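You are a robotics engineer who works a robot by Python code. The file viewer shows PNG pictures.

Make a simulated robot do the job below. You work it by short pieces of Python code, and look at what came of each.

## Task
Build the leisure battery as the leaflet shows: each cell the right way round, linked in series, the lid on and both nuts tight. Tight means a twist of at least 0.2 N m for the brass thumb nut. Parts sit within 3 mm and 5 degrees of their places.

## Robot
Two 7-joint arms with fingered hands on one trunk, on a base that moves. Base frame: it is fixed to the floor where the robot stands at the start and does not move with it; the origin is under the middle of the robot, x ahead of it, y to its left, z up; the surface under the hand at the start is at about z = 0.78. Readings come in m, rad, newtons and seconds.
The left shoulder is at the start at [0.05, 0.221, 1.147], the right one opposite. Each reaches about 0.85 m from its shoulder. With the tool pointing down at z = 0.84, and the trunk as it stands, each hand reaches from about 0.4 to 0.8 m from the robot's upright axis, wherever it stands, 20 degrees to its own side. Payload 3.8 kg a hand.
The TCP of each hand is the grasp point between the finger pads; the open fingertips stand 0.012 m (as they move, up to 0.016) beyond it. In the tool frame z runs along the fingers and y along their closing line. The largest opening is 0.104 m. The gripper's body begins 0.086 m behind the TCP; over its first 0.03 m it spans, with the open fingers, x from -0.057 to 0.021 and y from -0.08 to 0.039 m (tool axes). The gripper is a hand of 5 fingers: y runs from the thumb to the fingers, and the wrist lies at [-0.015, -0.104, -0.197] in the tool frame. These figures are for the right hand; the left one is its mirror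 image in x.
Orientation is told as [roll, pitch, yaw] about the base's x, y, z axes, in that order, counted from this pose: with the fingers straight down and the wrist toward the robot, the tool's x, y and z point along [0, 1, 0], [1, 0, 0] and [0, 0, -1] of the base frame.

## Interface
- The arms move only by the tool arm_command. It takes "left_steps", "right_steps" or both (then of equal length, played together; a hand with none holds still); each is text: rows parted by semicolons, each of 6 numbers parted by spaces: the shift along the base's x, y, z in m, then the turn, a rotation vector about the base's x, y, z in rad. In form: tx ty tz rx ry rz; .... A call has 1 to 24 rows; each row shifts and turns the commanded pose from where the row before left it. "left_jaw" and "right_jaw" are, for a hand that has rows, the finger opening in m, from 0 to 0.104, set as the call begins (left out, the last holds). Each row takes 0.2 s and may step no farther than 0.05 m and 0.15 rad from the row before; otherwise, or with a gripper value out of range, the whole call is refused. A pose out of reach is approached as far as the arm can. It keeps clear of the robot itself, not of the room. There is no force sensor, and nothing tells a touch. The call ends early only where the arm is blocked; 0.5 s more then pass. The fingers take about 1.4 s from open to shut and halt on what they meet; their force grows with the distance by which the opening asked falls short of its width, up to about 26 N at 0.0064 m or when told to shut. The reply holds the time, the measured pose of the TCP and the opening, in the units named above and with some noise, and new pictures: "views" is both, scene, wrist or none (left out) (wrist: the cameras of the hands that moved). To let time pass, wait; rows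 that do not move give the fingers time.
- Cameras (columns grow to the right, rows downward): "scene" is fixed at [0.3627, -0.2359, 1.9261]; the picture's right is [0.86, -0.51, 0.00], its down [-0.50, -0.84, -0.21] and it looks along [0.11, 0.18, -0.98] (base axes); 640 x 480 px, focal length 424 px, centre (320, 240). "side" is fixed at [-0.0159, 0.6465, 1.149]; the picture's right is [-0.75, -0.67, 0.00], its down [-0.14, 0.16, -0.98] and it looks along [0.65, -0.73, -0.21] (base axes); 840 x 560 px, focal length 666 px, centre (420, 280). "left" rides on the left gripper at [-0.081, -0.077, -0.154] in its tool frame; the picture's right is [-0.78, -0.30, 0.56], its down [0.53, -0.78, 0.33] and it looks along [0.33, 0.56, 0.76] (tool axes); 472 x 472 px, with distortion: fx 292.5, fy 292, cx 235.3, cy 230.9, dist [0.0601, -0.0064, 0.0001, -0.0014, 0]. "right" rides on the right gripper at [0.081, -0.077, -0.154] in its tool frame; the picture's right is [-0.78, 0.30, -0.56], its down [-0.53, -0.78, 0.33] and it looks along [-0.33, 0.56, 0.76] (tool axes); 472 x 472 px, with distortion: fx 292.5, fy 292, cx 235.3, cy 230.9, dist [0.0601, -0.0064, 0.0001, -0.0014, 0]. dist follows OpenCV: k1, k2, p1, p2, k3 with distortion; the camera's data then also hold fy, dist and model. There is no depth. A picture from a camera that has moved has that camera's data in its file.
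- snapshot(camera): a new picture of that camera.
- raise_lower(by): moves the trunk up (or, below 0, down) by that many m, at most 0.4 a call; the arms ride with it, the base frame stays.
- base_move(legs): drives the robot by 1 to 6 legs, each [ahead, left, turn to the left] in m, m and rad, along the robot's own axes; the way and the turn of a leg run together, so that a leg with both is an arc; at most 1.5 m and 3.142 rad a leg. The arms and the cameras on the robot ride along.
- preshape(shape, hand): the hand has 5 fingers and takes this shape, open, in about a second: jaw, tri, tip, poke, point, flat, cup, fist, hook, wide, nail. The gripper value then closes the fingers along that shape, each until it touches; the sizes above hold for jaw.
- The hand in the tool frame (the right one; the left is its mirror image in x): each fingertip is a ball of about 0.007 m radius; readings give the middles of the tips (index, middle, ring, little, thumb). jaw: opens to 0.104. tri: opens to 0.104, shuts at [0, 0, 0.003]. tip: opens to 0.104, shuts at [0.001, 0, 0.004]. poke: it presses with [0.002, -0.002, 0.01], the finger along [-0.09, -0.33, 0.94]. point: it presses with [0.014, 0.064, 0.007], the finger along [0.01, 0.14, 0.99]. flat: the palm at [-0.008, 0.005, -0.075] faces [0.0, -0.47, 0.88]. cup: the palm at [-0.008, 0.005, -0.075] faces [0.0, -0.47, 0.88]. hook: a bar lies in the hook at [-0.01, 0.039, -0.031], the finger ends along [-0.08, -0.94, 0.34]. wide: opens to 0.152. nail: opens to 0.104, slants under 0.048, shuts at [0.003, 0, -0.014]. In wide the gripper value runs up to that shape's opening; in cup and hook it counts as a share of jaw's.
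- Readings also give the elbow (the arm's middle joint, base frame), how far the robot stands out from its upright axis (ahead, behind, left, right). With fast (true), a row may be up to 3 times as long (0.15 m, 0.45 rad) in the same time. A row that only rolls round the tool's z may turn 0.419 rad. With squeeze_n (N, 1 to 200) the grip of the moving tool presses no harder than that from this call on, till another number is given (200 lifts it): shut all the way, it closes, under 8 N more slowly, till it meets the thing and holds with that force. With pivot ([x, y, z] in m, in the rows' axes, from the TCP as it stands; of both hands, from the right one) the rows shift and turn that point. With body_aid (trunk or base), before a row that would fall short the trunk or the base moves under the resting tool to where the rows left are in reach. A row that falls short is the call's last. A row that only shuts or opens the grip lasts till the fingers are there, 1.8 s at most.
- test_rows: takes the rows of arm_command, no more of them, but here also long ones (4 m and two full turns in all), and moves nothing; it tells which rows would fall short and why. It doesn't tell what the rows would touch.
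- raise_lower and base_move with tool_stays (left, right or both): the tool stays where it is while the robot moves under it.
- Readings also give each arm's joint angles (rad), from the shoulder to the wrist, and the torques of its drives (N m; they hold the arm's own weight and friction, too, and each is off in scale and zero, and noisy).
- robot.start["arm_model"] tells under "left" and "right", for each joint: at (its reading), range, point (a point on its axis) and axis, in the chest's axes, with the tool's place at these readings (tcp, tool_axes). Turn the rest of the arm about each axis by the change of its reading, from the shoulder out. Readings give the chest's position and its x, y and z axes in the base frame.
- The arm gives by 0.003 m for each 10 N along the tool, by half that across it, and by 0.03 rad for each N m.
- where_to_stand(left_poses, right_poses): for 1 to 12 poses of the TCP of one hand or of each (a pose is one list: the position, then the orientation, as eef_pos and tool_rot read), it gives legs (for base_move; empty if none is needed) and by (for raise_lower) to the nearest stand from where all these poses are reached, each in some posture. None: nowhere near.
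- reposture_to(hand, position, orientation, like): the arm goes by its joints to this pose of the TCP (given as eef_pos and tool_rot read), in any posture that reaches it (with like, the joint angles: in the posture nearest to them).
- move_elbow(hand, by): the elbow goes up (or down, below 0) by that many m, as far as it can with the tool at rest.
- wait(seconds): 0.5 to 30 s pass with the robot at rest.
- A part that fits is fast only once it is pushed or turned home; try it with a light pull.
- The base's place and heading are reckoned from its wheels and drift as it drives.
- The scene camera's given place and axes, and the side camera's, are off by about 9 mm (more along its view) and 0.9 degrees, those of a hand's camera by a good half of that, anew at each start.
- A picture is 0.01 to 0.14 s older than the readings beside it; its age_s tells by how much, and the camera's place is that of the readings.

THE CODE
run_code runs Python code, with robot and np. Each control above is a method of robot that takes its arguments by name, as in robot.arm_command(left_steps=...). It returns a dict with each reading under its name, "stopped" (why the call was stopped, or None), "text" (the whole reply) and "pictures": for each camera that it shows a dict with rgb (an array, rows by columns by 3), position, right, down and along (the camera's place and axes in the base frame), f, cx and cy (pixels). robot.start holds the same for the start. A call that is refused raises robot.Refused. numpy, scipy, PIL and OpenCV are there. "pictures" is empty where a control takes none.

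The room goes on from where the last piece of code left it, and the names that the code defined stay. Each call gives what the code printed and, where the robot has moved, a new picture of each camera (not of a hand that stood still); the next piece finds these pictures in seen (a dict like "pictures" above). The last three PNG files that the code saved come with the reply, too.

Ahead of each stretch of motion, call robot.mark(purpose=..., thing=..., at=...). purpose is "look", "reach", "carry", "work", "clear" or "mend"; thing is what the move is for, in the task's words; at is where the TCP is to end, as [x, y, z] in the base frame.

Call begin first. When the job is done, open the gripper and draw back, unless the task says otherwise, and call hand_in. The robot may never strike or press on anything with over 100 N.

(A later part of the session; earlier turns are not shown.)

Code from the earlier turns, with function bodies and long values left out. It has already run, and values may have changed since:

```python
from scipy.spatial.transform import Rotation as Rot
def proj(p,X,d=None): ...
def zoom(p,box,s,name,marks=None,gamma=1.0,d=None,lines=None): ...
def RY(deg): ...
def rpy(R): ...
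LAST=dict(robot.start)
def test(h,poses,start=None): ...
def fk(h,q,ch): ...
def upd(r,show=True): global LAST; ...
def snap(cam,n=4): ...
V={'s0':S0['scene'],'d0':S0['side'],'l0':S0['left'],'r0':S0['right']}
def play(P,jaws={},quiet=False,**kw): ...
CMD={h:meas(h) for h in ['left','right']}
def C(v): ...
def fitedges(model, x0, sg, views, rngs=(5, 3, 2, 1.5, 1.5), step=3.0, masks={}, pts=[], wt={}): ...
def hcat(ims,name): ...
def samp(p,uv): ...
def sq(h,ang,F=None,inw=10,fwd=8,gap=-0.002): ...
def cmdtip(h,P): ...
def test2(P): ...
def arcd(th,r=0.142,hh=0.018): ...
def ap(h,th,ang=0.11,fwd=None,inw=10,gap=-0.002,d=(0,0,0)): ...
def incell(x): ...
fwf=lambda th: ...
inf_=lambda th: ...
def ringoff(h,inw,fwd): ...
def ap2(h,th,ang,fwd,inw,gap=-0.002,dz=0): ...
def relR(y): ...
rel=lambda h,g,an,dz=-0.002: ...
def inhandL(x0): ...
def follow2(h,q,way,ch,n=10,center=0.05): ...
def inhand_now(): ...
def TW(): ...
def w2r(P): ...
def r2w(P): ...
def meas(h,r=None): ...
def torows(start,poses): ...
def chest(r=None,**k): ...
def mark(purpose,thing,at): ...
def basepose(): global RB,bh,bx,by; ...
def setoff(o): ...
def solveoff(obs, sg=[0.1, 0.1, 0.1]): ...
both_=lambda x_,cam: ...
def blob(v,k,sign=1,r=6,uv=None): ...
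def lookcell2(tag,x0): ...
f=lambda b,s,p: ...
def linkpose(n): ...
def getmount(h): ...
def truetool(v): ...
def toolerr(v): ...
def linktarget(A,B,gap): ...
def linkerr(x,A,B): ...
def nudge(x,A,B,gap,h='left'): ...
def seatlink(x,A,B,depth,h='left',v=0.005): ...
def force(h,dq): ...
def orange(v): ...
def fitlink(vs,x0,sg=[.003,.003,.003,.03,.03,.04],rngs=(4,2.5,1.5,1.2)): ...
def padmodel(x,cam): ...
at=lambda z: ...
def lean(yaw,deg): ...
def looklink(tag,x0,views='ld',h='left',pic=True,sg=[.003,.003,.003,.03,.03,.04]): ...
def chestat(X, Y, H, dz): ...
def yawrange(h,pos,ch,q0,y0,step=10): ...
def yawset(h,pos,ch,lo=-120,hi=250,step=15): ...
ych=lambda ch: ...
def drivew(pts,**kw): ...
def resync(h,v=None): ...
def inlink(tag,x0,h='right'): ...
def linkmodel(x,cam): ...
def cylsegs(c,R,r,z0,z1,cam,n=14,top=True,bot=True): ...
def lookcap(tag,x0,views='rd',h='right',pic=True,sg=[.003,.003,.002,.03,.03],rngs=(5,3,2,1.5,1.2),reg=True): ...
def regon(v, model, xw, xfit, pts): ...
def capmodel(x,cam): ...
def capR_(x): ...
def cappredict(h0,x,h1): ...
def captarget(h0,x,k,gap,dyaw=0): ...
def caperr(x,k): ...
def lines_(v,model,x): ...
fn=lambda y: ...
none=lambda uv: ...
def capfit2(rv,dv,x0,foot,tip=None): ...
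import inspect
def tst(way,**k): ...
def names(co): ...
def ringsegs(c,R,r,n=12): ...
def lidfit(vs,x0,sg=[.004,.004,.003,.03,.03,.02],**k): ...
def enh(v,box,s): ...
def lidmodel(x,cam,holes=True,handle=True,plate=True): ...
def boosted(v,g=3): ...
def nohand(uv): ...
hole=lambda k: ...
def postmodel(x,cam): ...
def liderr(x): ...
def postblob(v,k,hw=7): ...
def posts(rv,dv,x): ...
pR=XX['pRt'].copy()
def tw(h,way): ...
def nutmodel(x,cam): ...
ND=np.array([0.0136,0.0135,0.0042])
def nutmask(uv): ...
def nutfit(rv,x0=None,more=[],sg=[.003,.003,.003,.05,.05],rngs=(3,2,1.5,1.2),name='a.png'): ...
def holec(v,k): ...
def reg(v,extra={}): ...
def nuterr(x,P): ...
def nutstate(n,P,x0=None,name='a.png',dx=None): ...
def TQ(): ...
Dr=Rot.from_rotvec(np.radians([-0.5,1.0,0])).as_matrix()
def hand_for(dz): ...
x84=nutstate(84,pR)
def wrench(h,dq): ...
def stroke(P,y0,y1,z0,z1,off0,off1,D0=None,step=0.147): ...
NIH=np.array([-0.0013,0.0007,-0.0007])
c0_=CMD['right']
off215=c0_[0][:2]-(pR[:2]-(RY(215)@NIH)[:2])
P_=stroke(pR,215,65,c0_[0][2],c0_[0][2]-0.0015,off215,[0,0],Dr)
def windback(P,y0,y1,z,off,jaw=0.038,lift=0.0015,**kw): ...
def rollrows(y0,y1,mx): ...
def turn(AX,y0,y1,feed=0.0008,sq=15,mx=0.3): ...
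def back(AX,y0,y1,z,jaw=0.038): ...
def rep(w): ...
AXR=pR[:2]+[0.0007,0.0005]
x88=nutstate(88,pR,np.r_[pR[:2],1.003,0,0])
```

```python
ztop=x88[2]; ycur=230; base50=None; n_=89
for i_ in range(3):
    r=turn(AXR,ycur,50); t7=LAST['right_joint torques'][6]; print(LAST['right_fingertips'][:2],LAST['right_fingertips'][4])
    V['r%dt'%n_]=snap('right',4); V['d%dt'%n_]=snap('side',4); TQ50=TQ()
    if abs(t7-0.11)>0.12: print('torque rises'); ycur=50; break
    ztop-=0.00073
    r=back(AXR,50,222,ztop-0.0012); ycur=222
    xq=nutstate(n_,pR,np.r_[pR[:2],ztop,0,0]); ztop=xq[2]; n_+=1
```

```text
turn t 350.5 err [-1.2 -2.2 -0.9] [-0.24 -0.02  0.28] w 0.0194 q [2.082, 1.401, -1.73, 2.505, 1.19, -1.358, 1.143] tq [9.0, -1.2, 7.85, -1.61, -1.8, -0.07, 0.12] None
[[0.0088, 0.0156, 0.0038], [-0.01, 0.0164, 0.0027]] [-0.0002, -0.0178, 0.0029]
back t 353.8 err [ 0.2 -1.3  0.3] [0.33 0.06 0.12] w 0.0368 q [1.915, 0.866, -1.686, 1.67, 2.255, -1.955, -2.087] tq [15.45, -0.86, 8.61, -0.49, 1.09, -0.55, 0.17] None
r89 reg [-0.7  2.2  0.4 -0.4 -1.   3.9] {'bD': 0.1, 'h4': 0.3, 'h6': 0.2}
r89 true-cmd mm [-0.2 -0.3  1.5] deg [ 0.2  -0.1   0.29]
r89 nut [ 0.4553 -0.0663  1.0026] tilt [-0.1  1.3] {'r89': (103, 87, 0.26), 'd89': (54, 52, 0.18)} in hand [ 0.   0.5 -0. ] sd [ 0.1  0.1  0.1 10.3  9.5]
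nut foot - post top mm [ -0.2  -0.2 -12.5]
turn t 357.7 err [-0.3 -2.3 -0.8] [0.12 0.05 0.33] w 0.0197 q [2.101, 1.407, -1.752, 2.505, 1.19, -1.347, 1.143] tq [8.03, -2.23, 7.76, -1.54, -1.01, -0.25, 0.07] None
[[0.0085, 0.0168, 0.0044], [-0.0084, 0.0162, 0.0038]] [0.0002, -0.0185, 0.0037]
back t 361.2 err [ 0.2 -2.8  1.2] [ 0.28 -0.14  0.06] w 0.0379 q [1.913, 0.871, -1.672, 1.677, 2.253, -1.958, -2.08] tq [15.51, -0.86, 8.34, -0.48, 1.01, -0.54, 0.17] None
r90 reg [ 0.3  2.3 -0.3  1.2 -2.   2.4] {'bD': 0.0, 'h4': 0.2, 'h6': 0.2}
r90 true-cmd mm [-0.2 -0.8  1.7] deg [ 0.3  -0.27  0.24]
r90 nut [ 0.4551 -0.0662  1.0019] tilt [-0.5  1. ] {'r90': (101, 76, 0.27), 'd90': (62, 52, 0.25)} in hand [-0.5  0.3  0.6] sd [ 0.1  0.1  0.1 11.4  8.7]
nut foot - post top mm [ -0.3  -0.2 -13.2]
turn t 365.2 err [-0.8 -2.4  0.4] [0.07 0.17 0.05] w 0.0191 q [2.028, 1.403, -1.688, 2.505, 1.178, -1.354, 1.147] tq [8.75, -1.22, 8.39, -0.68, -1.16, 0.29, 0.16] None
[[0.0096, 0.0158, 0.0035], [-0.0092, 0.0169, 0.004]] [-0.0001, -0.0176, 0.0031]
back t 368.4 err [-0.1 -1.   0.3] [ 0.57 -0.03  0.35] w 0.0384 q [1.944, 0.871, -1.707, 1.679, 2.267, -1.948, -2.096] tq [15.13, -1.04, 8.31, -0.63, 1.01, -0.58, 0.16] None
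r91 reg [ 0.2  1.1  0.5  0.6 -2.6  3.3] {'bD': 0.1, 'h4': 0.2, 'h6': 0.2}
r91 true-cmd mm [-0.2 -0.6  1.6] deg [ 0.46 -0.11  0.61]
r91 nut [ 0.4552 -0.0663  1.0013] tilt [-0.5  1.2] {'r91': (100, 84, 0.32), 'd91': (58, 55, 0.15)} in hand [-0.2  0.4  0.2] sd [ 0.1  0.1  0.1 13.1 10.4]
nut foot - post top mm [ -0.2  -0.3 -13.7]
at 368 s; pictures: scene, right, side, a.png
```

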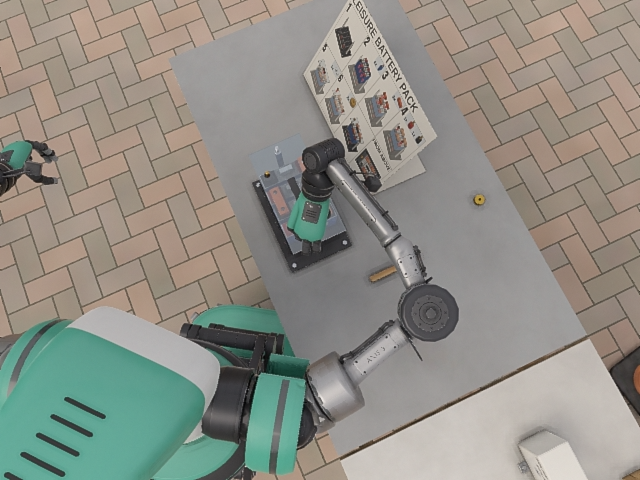

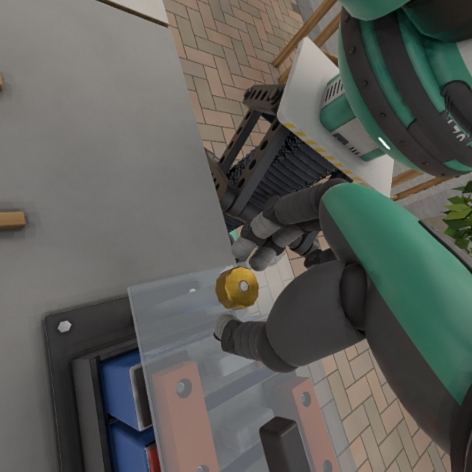

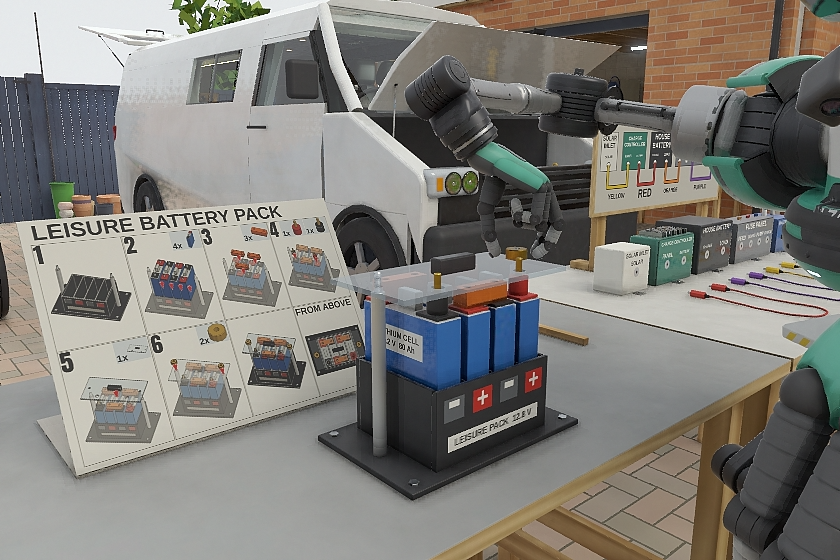

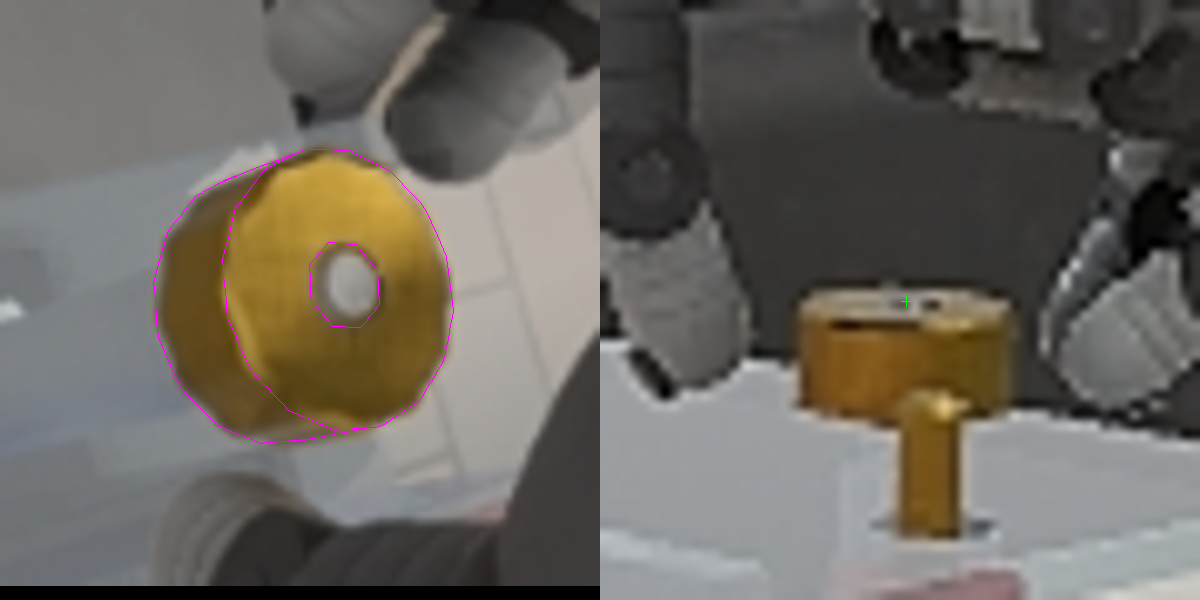

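```python
for i_ in range(3):
    r=turn(AXR,ycur,50,feed=0.0005); t7=LAST['right_joint torques'][6]; print(LAST['right_fingertips'][:2],LAST['right_fingertips'][4],'wrench',wrench('right',TQ()-TQ50))
    V['r%dt'%n_]=snap('right',4); V['d%dt'%n_]=snap('side',4)
    if abs(t7-0.11)>0.1: print('torque rises'); ycur=50; break
    ztop-=0.0006
    r=back(AXR,50,222,max(ztop-0.0012,0.9995)); ycur=222
    xq=nutstate(n_,pR,np.r_[pR[:2],ztop,0,0]); ztop=xq[2]; n_+=1
```

```text
turn t 372.1 err [-1.2 -1.7  1.1] [0.23 0.1  0.16] w 0.0188 q [2.133, 1.405, -1.785, 2.506, 1.189, -1.342, 1.15] tq [8.43, -2.89, 7.87, -1.17, -0.8, 0.21, 0.11] None
[[0.0083, 0.0163, 0.0042], [-0.0083, 0.0153, 0.0048]] [0.0003, -0.018, 0.0035] wrench [-0.43  0.06 -1.55 -0.05  0.03  0.04]
back t 375.4 err [-1.4 -1.9  0.7] [ 0.35 -0.22  0.23] w 0.0381 q [1.937, 0.871, -1.707, 1.684, 2.262, -1.943, -2.091] tq [15.79, -0.81, 8.27, -0.21, 1.04, -0.51, 0.17] None
r92 reg [-0.5  0.3  0.2 -0.2 -1.   4.9] {'bD': 0.1, 'h4': 0.2, 'h6': 0.2}
r92 true-cmd mm [-0.8 -0.8  0.7] deg [ 0.33 -0.23  0.46]
r92 nut [ 0.4553 -0.0662  1.0007] tilt [0.1 1.1] {'r92': (112, 98, 0.23), 'd92': (56, 54, 0.23)} in hand [-0.  -0.4 -0.5] sd [ 0.1  0.1  0.1 10.6  9.2]
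nut foot - post top mm [ -0.1  -0.1 -14.3]
turn t 379.1 err [-0.5 -2.  -0.2] [0.09 0.37 0.28] w 0.0198 q [2.149, 1.401, -1.803, 2.501, 1.196, -1.339, 1.147] tq [8.89, -3.24, 8.62, -1.29, -1.12, 0.39, 0.12] None
[[0.0089, 0.016, 0.0038], [-0.0103, 0.0148, 0.0033]] [0.0001, -0.0178, 0.0032] wrench [-0.04  0.9  -0.04 -0.05  0.01  0.06]
back t 382.6 err [-0.2 -2.4 -1. ] [ 0.07 -0.25  0.29] w 0.0388 q [1.946, 0.867, -1.719, 1.679, 2.264, -1.943, -2.096] tq [15.77, -0.88, 8.92, -0.39, 1.02, -0.42, 0.11] None
r93 reg [-0.7  2.6  0.5 -0.4 -1.1  2.6] {'bD': 0.1, 'h4': 0.3, 'h6': 0.2}
r93 true-cmd mm [ 0.1 -1.   0. ] deg [ 0.11 -0.3   0.5 ]
r93 nut [ 0.4552 -0.0664  1.0002] tilt [0.2 1.2] {'r93': (114, 100, 0.31), 'd93': (56, 50, 0.16)} in hand [-0.6  0.4 -0.7] sd [ 0.1  0.1  0.1 10.5  9.4]
nut foot - post top mm [ -0.2  -0.2 -14.9]
turn t 386.2 err [-1.8 -2.  -0.5] [ 0.11  0.13 -0.07] w 0.0191 q [2.142, 1.401, -1.798, 2.508, 1.185, -1.344, 1.161] tq [9.44, -2.75, 9.22, -1.71, -1.56, 0.07, 0.15] None
[[0.0093, 0.016, 0.004], [-0.0079, 0.0155, 0.0032]] [-0.0004, -0.018, 0.0033] wrench [ 1.47 -0.07  1.76 -0.05 -0.02 -0.04]
back t 389.5 err [-0.4 -1.1 -0.6] [0.45 0.1  0.52] w 0.0377 q [1.962, 0.867, -1.74, 1.681, 2.274, -1.934, -2.108] tq [14.83, -1.14, 8.56, -0.27, 0.98, -0.59, 0.16] None
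r94 reg [ 0.3  2.1  1.7  0.8 -1.5  3.6] {'bD': 0.1, 'h4': 0.3, 'h6': 0.2}
r94 true-cmd mm [-0.6 -1.2  1. ] deg [ 0.38 -0.08  0.66]
r94 nut [ 0.4552 -0.0662  0.9997] tilt [-0.  1.] {'r94': (118, 91, 0.21), 'd94': (59, 59, 0.19)} in hand [-0.5 -0.4  0.8] sd [0.1 0.1 0.1 9.1 8.5]
nut foot - post top mm [ -0.2  -0.1 -15.4]
at 390 s; pictures: scene, side, a.png
```

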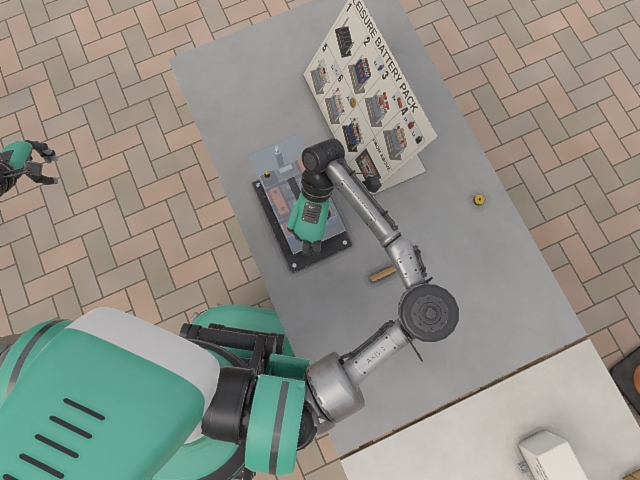

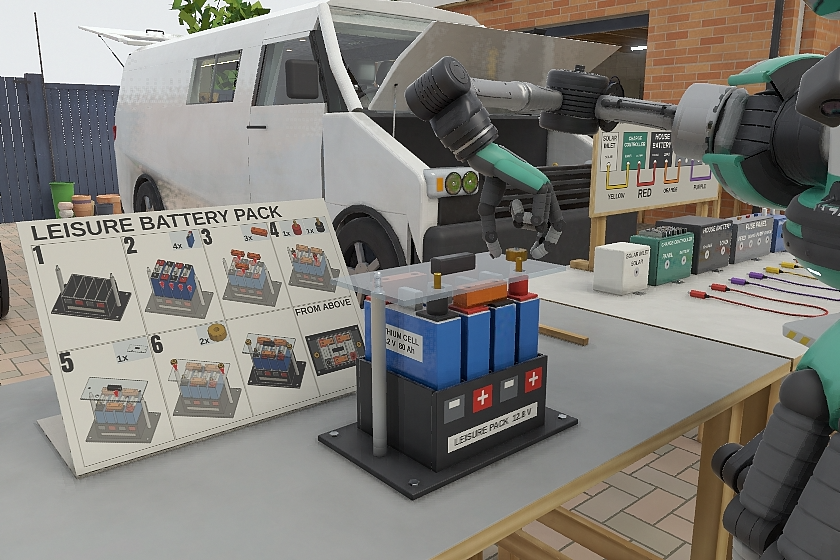

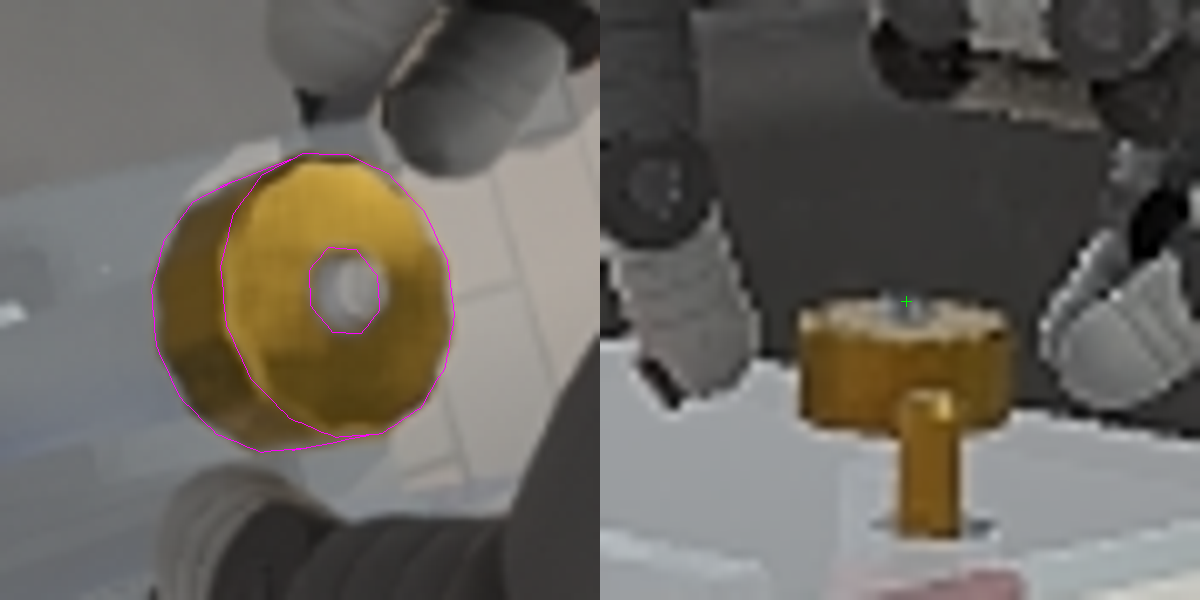

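```python
def avgq(n=8):
    T=[];Y=[]
    for i in range(n):
        s=robot.snapshot(camera='right')
        if 'right_joint torques' not in s: return TQ(),None
        T.append(s['right_joint torques']); Y.append(Rot.from_matrix(meas('right',s)[1]@CMD['right'][1].T).as_rotvec())
    return np.mean(T,0),np.degrees(np.mean(Y,0))
b222=avgq(); print(b222)
r=turn(AXR,222,140,feed=0.0003,sq=20)
a_=avgq(); print(a_,LAST['right_fingertips'])
V['r95']=snap('right',4); V['d95']=snap('side',4)
zoom(V['r95'],(195,240,295,340),8,'a.png')
```

```text
(array([14.83, -1.14,  8.56, -0.27,  0.98, -0.59,  0.16]), None)
turn t 392.2 err [-0.9 -1.3 -0.5] [-0.01 -0.37 -0.23] w 0.0186 q [2.049, 1.335, -1.777, 2.023, 2.203, -1.243, -0.951] tq [11.86, -1.18, 9.92, -1.82, -0.24, 1.07, 0.02] None
(array([11.86, -1.18,  9.92, -1.82, -0.24,  1.07,  0.02]), None) [[0.0092, 0.0157, 0.0039], [-0.0091, 0.0163, 0.0044], [-0.0255, -0.0045, -0.0662], [-0.0368, -0.0052, -0.0697], [0.0007, -0.0182, 0.0028]]
at 392 s; pictures: scene, right, side, a.png
```

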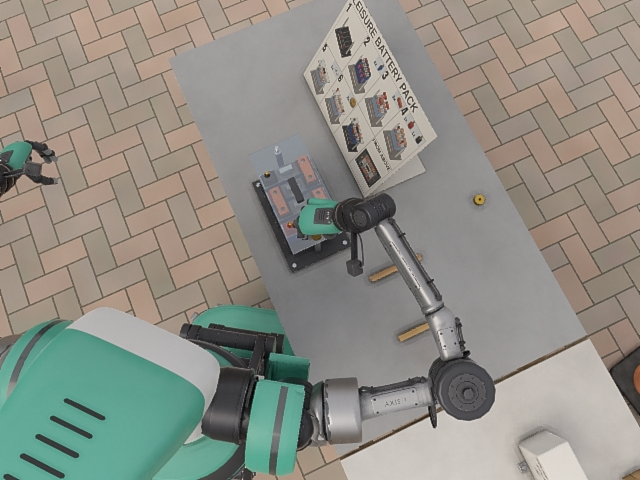

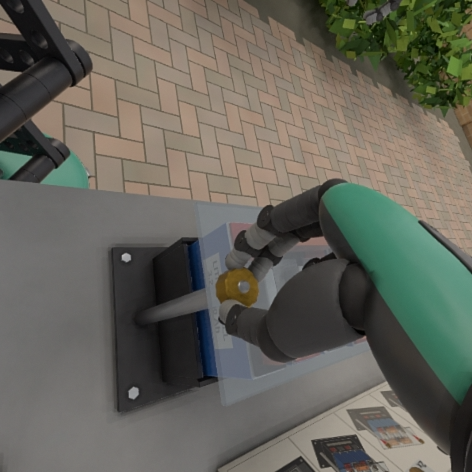

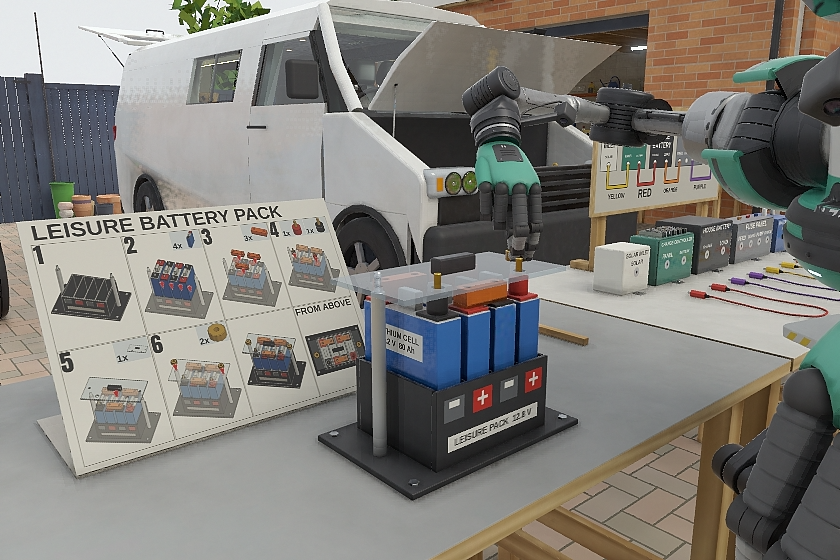

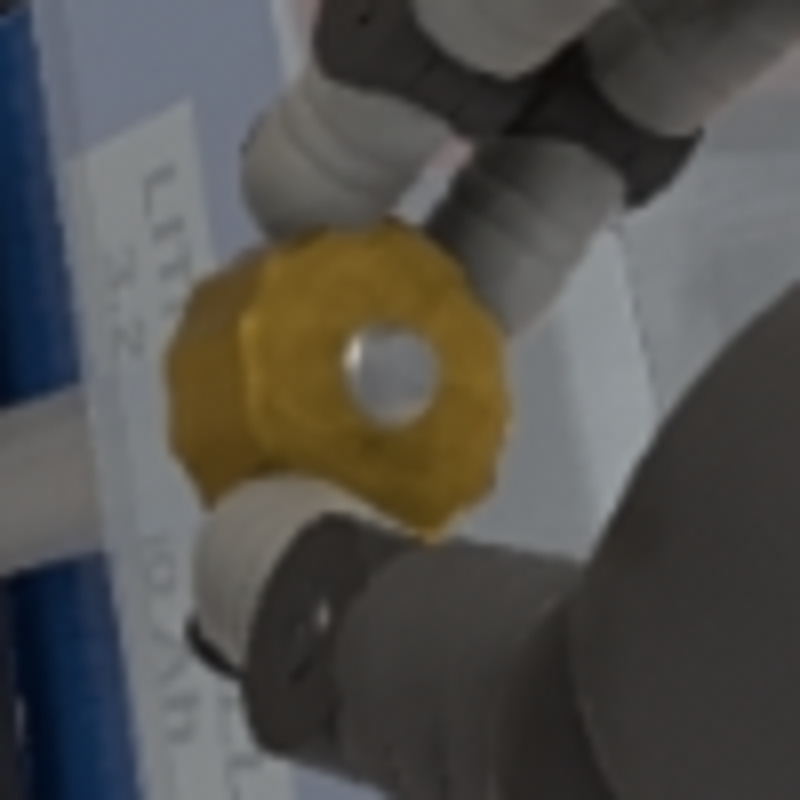

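```python
def turnon(y0,y1,mx=0.2,sq=None):
    c=CMD['right']; n=int(np.ceil(abs(np.radians(y1-y0))/mx)); P_=[(c[0],RY(y)) for y in np.linspace(y0,y1,n+1)[1:]]
    mark('work','brass thumb nut',c[0])
    r=play({'right':P_},{'right':0.0},quiet=True,**({} if sq is None else {'squeeze_n':sq})); rep('turn'); print(LAST['right_fingertips'][:2],LAST['right_fingertips'][4]); return r
r=turnon(140,95)
V['r96']=snap('right',4)
if LAST['right_joint torques'][6]<0.3:
    r=turnon(95,50); print(wrench('right',TQ()-TQ50))
V['r97']=snap('right',4); V['d97']=snap('side',4)
hcat([zoom(V[v],(205,250,275,320),7,None) for v in('r95','r96','r97')],'a.png')
```

```text
turn t 393.5 err [-2.1 -1.8  0.1] [-0.04  0.4   0.2 ] w 0.0184 q [2.065, 1.517, -1.74, 2.327, 1.691, -1.044, 0.037] tq [9.32, -1.25, 10.05, -1.89, -1.18, 1.02, 0.06] None
[[0.0092, 0.0157, 0.0039], [-0.0091, 0.0163, 0.0044]] [0.0007, -0.0182, 0.0028]
turn t 394.7 err [-3.5 -0.3 -1. ] [0.48 0.12 0.16] w 0.0173 q [2.047, 1.403, -1.714, 2.508, 1.169, -1.346, 1.154] tq [9.63, -0.4, 8.96, -2.97, -2.56, -0.72, 0.1] None
[[0.0094, 0.014, 0.003], [-0.0078, 0.0164, 0.0042]] [-0.0042, -0.0177, 0.0029]
[ 6.7  -0.85  0.91 -0.01 -0.05 -0.15]
at 395 s; pictures: scene, right, side, a.png
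```

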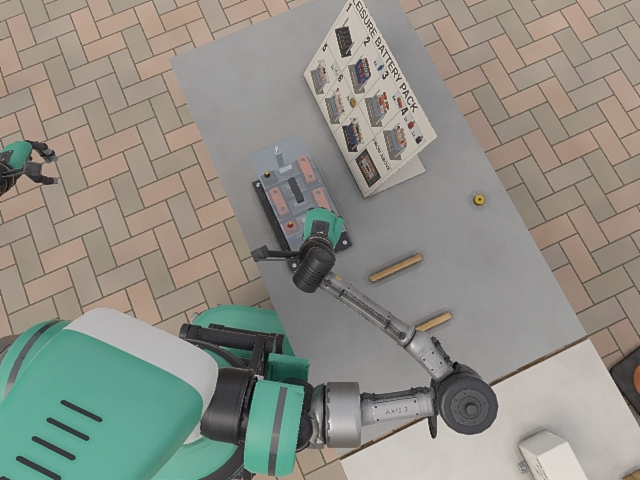

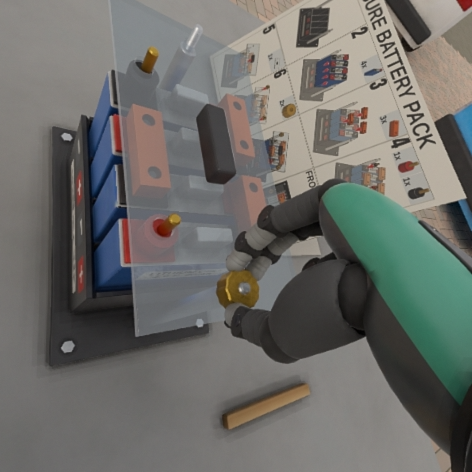

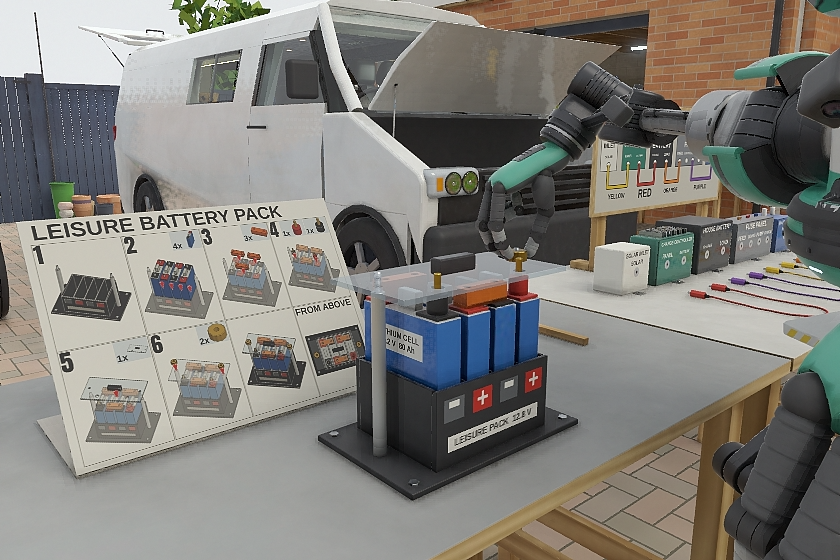

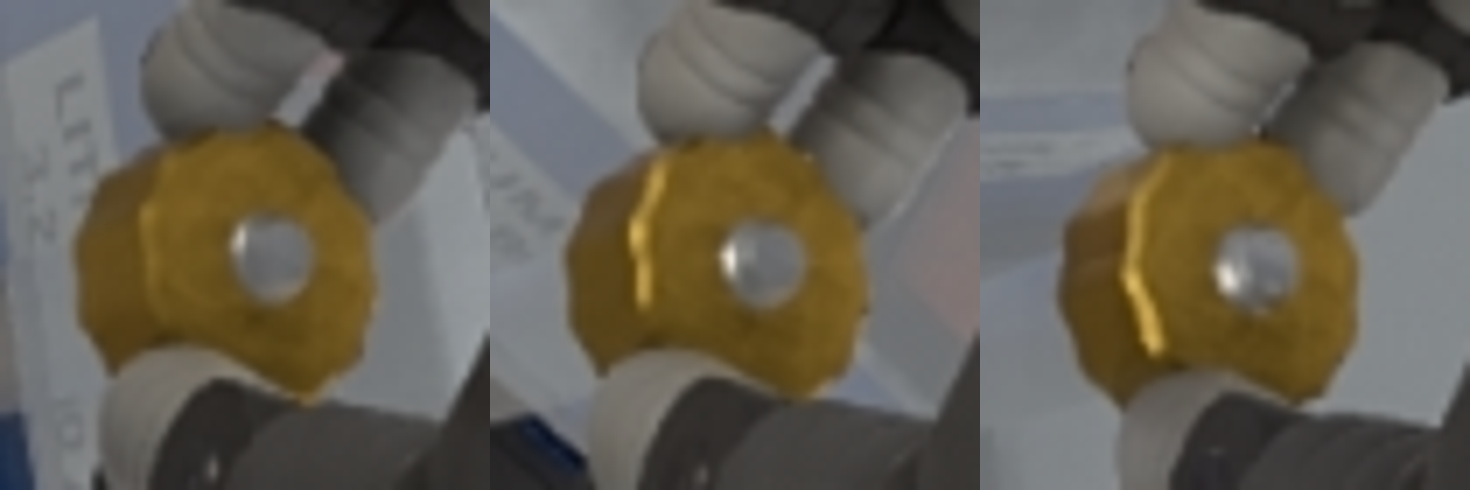

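```python
def nutphase(v,P,ztop,pr=True,img=False):
    p=C(v); c=np.r_[P[:2],ztop]
    x,inf=fitedges(nutmodel,np.r_[c,0,0],[.003,.003,.0003,.001,.001],[v],rngs=(3,2,1.5),step=1.2,masks={v:nutmask}); c=x[:3]
    th=np.radians(np.arange(0,360,2.)); e=p['position']-c; ph=np.arctan2(e[1],e[0]); U=np.c_[np.cos(th),np.sin(th),0*th]
    front=np.cos(th-ph)>0; z=np.where(front,-ND[1]+0.0005,-0.0005); rs=np.arange(0.0115,0.0160,0.0001)
    W=c+rs[None,:,None]*U[:,None,:]+z[:,None,None]*np.array([0,0,1.]); uv=proj(p,W.reshape(-1,3))
    I=samp(p,uv).reshape(len(th),len(rs),3).astype(float); y=(I[...,0]-I[...,2])/(I.sum(-1)+20); lo=y[:,-4:].mean(1,keepdims=True); hi=y[:,:4].mean(1,keepdims=True)
    rad=rs[0]+np.clip((y-lo)/np.maximum(hi-lo,1e-3),0,1).sum(1)*0.0001; ok=(hi-lo)[:,0]>0.15
    ok&=(np.abs(np.cos(th-ph))>0.3)&nutmask(proj(p,c+0.014*U+z[:,None]*np.array([0,0,1.])))
    res={}
    for n in(10,11,12,14,16):
        A_=np.c_[np.cos(n*th),np.sin(n*th),np.ones_like(th),np.cos(th),np.sin(th),np.cos(2*th),np.sin(2*th),front]; k=np.linalg.lstsq(A_[ok],rad[ok],rcond=None)[0]
        res[n]=(round(float(np.degrees(np.arctan2(k[1],k[0]))/n%(360/n)),1),round(float(np.hypot(k[0],k[1])*1000),2))
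    hy=np.degrees(rpy(truetool(v)[1]))[2]
    if pr: print(v,'hand yaw %.1f'%hy,res,ok.sum())
    return res[12][0]
for v in ['r92','r93','r94','r95','r96','r97']: nutphase(v,pR,0.9995)
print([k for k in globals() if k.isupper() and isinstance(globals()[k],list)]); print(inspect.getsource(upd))
```

```text
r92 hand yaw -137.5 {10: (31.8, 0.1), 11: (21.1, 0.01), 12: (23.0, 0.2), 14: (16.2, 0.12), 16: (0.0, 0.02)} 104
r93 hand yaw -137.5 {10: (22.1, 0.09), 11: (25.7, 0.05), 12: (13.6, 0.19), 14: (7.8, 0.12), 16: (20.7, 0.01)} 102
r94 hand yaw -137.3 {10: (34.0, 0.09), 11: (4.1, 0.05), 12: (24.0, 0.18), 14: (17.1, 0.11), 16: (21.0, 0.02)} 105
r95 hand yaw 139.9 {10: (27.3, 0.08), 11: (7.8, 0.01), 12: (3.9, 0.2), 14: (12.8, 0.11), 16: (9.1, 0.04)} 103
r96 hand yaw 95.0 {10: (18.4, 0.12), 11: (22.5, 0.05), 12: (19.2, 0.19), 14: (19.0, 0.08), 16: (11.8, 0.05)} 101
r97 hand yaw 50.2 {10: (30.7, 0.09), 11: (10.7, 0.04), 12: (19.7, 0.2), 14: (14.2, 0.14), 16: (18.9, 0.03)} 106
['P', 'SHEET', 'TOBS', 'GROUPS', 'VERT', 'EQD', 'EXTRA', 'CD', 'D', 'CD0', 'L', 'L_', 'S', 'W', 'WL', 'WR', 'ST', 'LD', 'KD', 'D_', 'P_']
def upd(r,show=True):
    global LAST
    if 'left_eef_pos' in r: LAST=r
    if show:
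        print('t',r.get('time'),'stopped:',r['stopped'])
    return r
at 395 s; pictures: none, as the robot has not moved
```

```python
tq_g=TQ()
mark('reach','brass thumb nut',np.r_[AXR,0.9995])
r=play({'right':[(np.r_[AXR,0.9995],CMD['right'][1])]*2},{'right':0.038},quiet=True); rep('open')
print('twist before letting go',wrench('right',tq_g-TQ())); TQF50=TQ()
r=play({'right':[(np.r_[AXR,0.9995],RY(y)) for y in rollrows(50,140,0.41)]},{'right':0.038},quiet=True); rep('back'); TQF140=TQ()
V['r98']=snap('right',6); V['d98']=snap('side',6); reg('r98'); toolerr('r98'); nutphase('r98',pR,0.9993)
xq=nutfit('r98',np.r_[pR[:2],0.9993,0,0],more=['d98'],sg=[.003,.003,.003,.02,.02])
```

```text
open t 396.4 err [-0.8 -2.4 -0.9] [-0.01  0.16  0.39] w 0.0385 q [2.047, 1.403, -1.71, 2.503, 1.18, -1.351, 1.143] tq [8.66, -2.35, 7.51, -0.66, -0.73, 0.18, 0.13] None
twist before letting go [ 7.61 -0.48  2.55  0.02 -0.07 -0.17]
back t 398.2 err [-0.9 -2.   0.5] [-0.07 -0.09  0.23] w 0.0385 q [1.932, 1.332, -1.67, 2.016, 2.182, -1.253, -0.951] tq [11.08, -0.69, 8.84, 0.14, 0.96, 0.35, 0.17] None
r98 reg [-0.4  0.7  0.3  5.8  1.9  0.2] {'bC': 0.1, 'bD': 0.0}
r98 true-cmd mm [-0.6 -1.8  0.8] deg [0.22 0.13 0.22]
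r98 hand yaw 140.2 {10: (11.6, 0.09), 11: (1.9, 0.02), 12: (20.8, 0.19), 14: (2.0, 0.11), 16: (22.0, 0.04)} 106
r98 nut [ 0.4552 -0.0669  0.9982] tilt [ 1.2 -0.1] {'r98': (103, 89, 0.26), 'd98': (42, 25, 0.54)} in hand [-0.5  0.4  2.1] sd [ 0.1  0.2  0.2  9.5 11.3]
at 398 s; pictures: scene, right, side, a.png
```

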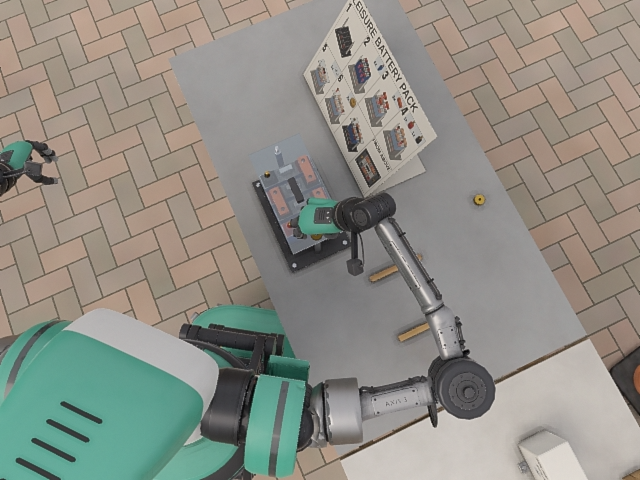

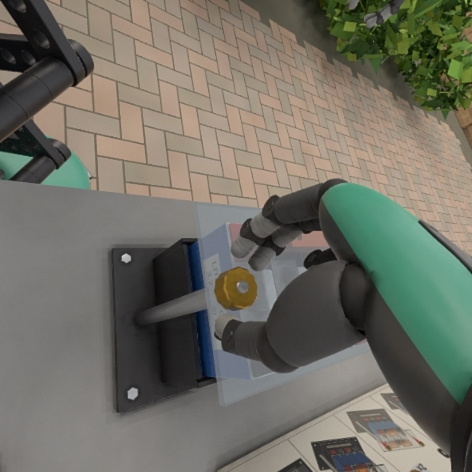

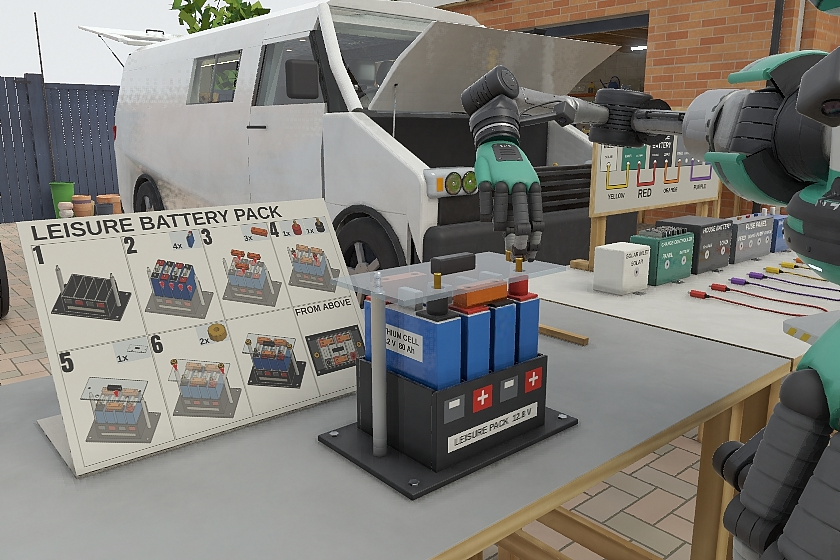

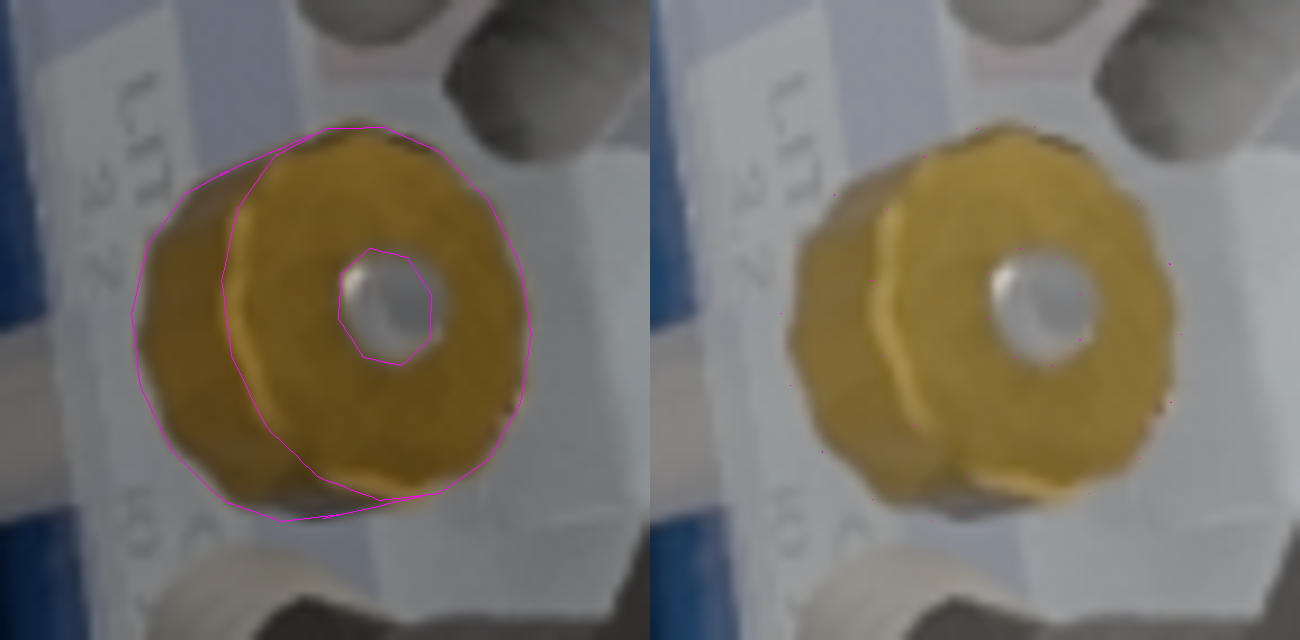

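```python
TQ95=np.array([9.32,-1.25,10.05,-1.89,-1.18,1.02,0.06])
def base_at(y): return np.array([np.polyval(np.polyfit([140,95,50],[TQF140[j],TQ95[j],TQF50[j]],2),y) for j in range(7)])
def twist(y,v,P,base,zt=0.999):
    V[v]=snap('right',4); ph=nutphase(v,P,zt,pr=False); w_=wrench('right',TQ()-base)
    print('yaw',y,'nut phase',ph,'wrench',w_,'tips',np.array(LAST['right_fingertips'])[[0,1,4]].round(4).tolist()); return w_
mark('work','brass thumb nut',np.r_[AXR,0.999])
q_=np.r_[AXR+[0.0003,0.0008],0.999]
r=play({'right':[(q_,RY(140))]},{'right':0.0},quiet=True,squeeze_n=200); rep('close'); twist(140,'r99',pR,base_at(140))
r=turnon(140,115,mx=0.15); twist(115,'r100',pR,base_at(115))
hcat([zoom(V[v],(205,250,275,330),7,None) for v in('r99','r100')],'a.png')
```

```text
close t 399.5 err [-1.1 -1.2 -1. ] [-0.07 -0.09  0.12] w 0.0201 q [1.93, 1.33, -1.672, 2.012, 2.178, -1.25, -0.951] tq [10.7, -0.43, 9.01, -0.34, 1.17, 0.28, 0.12] None
yaw 140 nut phase 21.1 wrench [ 0.07 -0.39  0.78  0.01  0.06  0.09] tips [[0.0089, 0.0164, 0.0044], [-0.0091, 0.0152, 0.0046], [-0.0005, -0.0181, 0.0033]]
turn t 400.5 err [-2.  -2.3 -1.2] [-0.28  0.19  0.54] w 0.016 q [1.937, 1.452, -1.658, 2.185, 1.95, -1.084, -0.461] tq [10.46, -0.59, 9.73, -1.01, 0.01, 1.14, 0.21] None
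[[0.0084, 0.0135, 0.0032], [-0.0088, 0.0161, 0.0042]] [-0.0049, -0.0182, 0.0021]
yaw 115 nut phase 9.6 wrench [-1.88  0.4   0.9   0.03  0.05 -0.05] tips [[0.0084, 0.0135, 0.0032], [-0.0088, 0.0161, 0.0042], [-0.0049, -0.0182, 0.0021]]
at 401 s; pictures: scene, right, side, a.png
```

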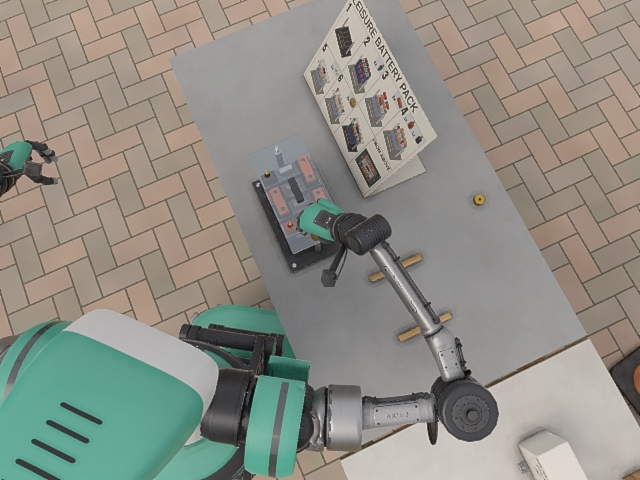

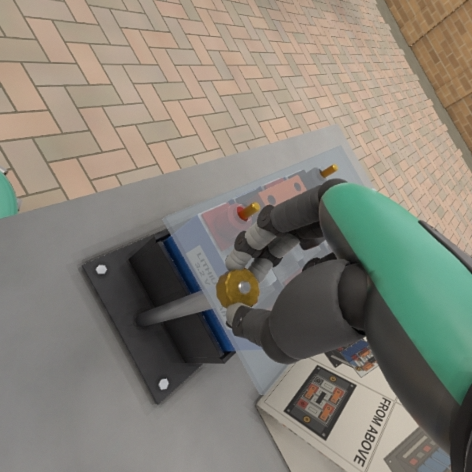

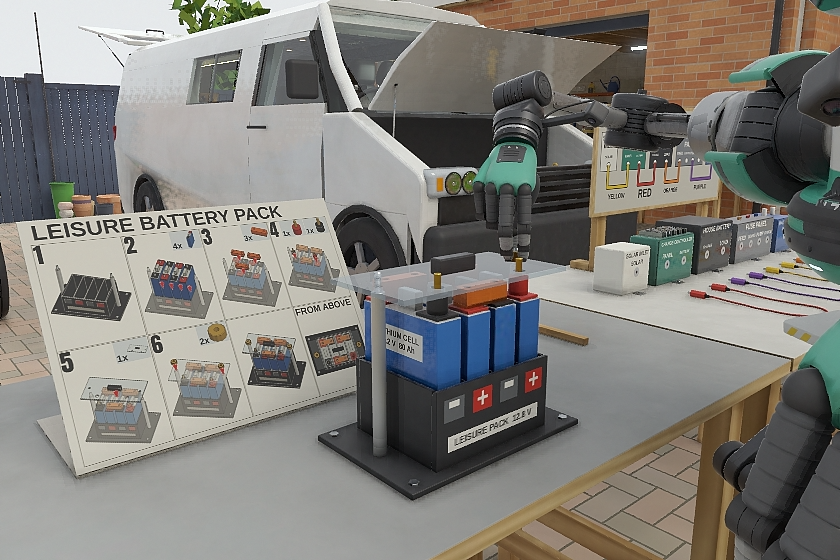

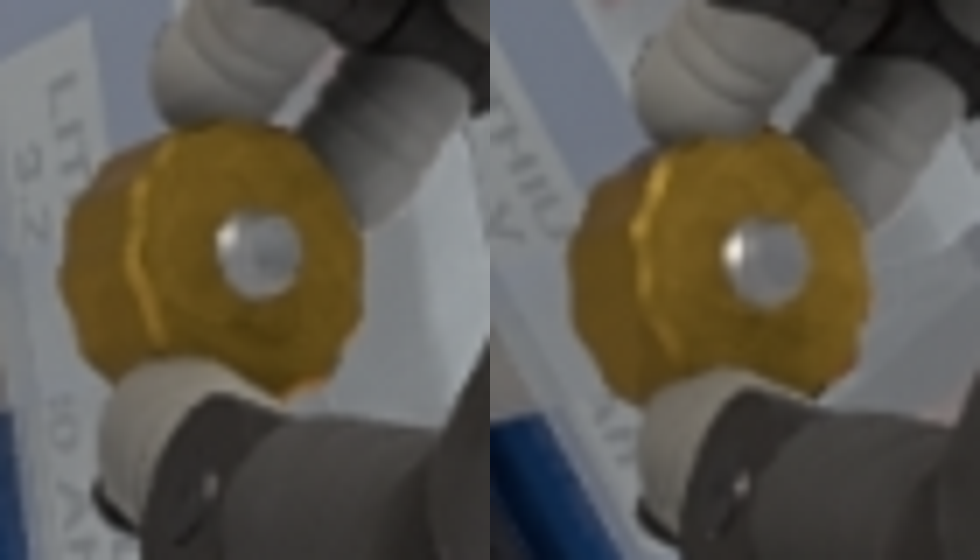

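```python
r=turnon(115,95,mx=0.15); twist(95,'r101',pR,base_at(95))
hcat([zoom(V[v],(205,250,275,330),7,None) for v in('r100','r101')],'a.png')
```

```text
turn t 401.6 err [-0.  -1.9  0.4] [-0.11 -0.07  0.2 ] w 0.0147 q [1.937, 1.51, -1.639, 2.318, 1.672, -1.035, 0.028] tq [9.05, -1.54, 9.28, 0.27, 0.9, 0.95, 0.3] None
[[0.0092, 0.015, 0.004], [-0.0097, 0.0133, 0.0043]] [-0.0046, -0.0171, 0.0021]
yaw 95 nut phase 4.0 wrench [-7.8  -3.27  2.42  0.03  0.13  0.11] tips [[0.0092, 0.015, 0.004], [-0.0097, 0.0133, 0.0043], [-0.0046, -0.0171, 0.0021]]
at 402 s; pictures: scene, right, side, a.png
```

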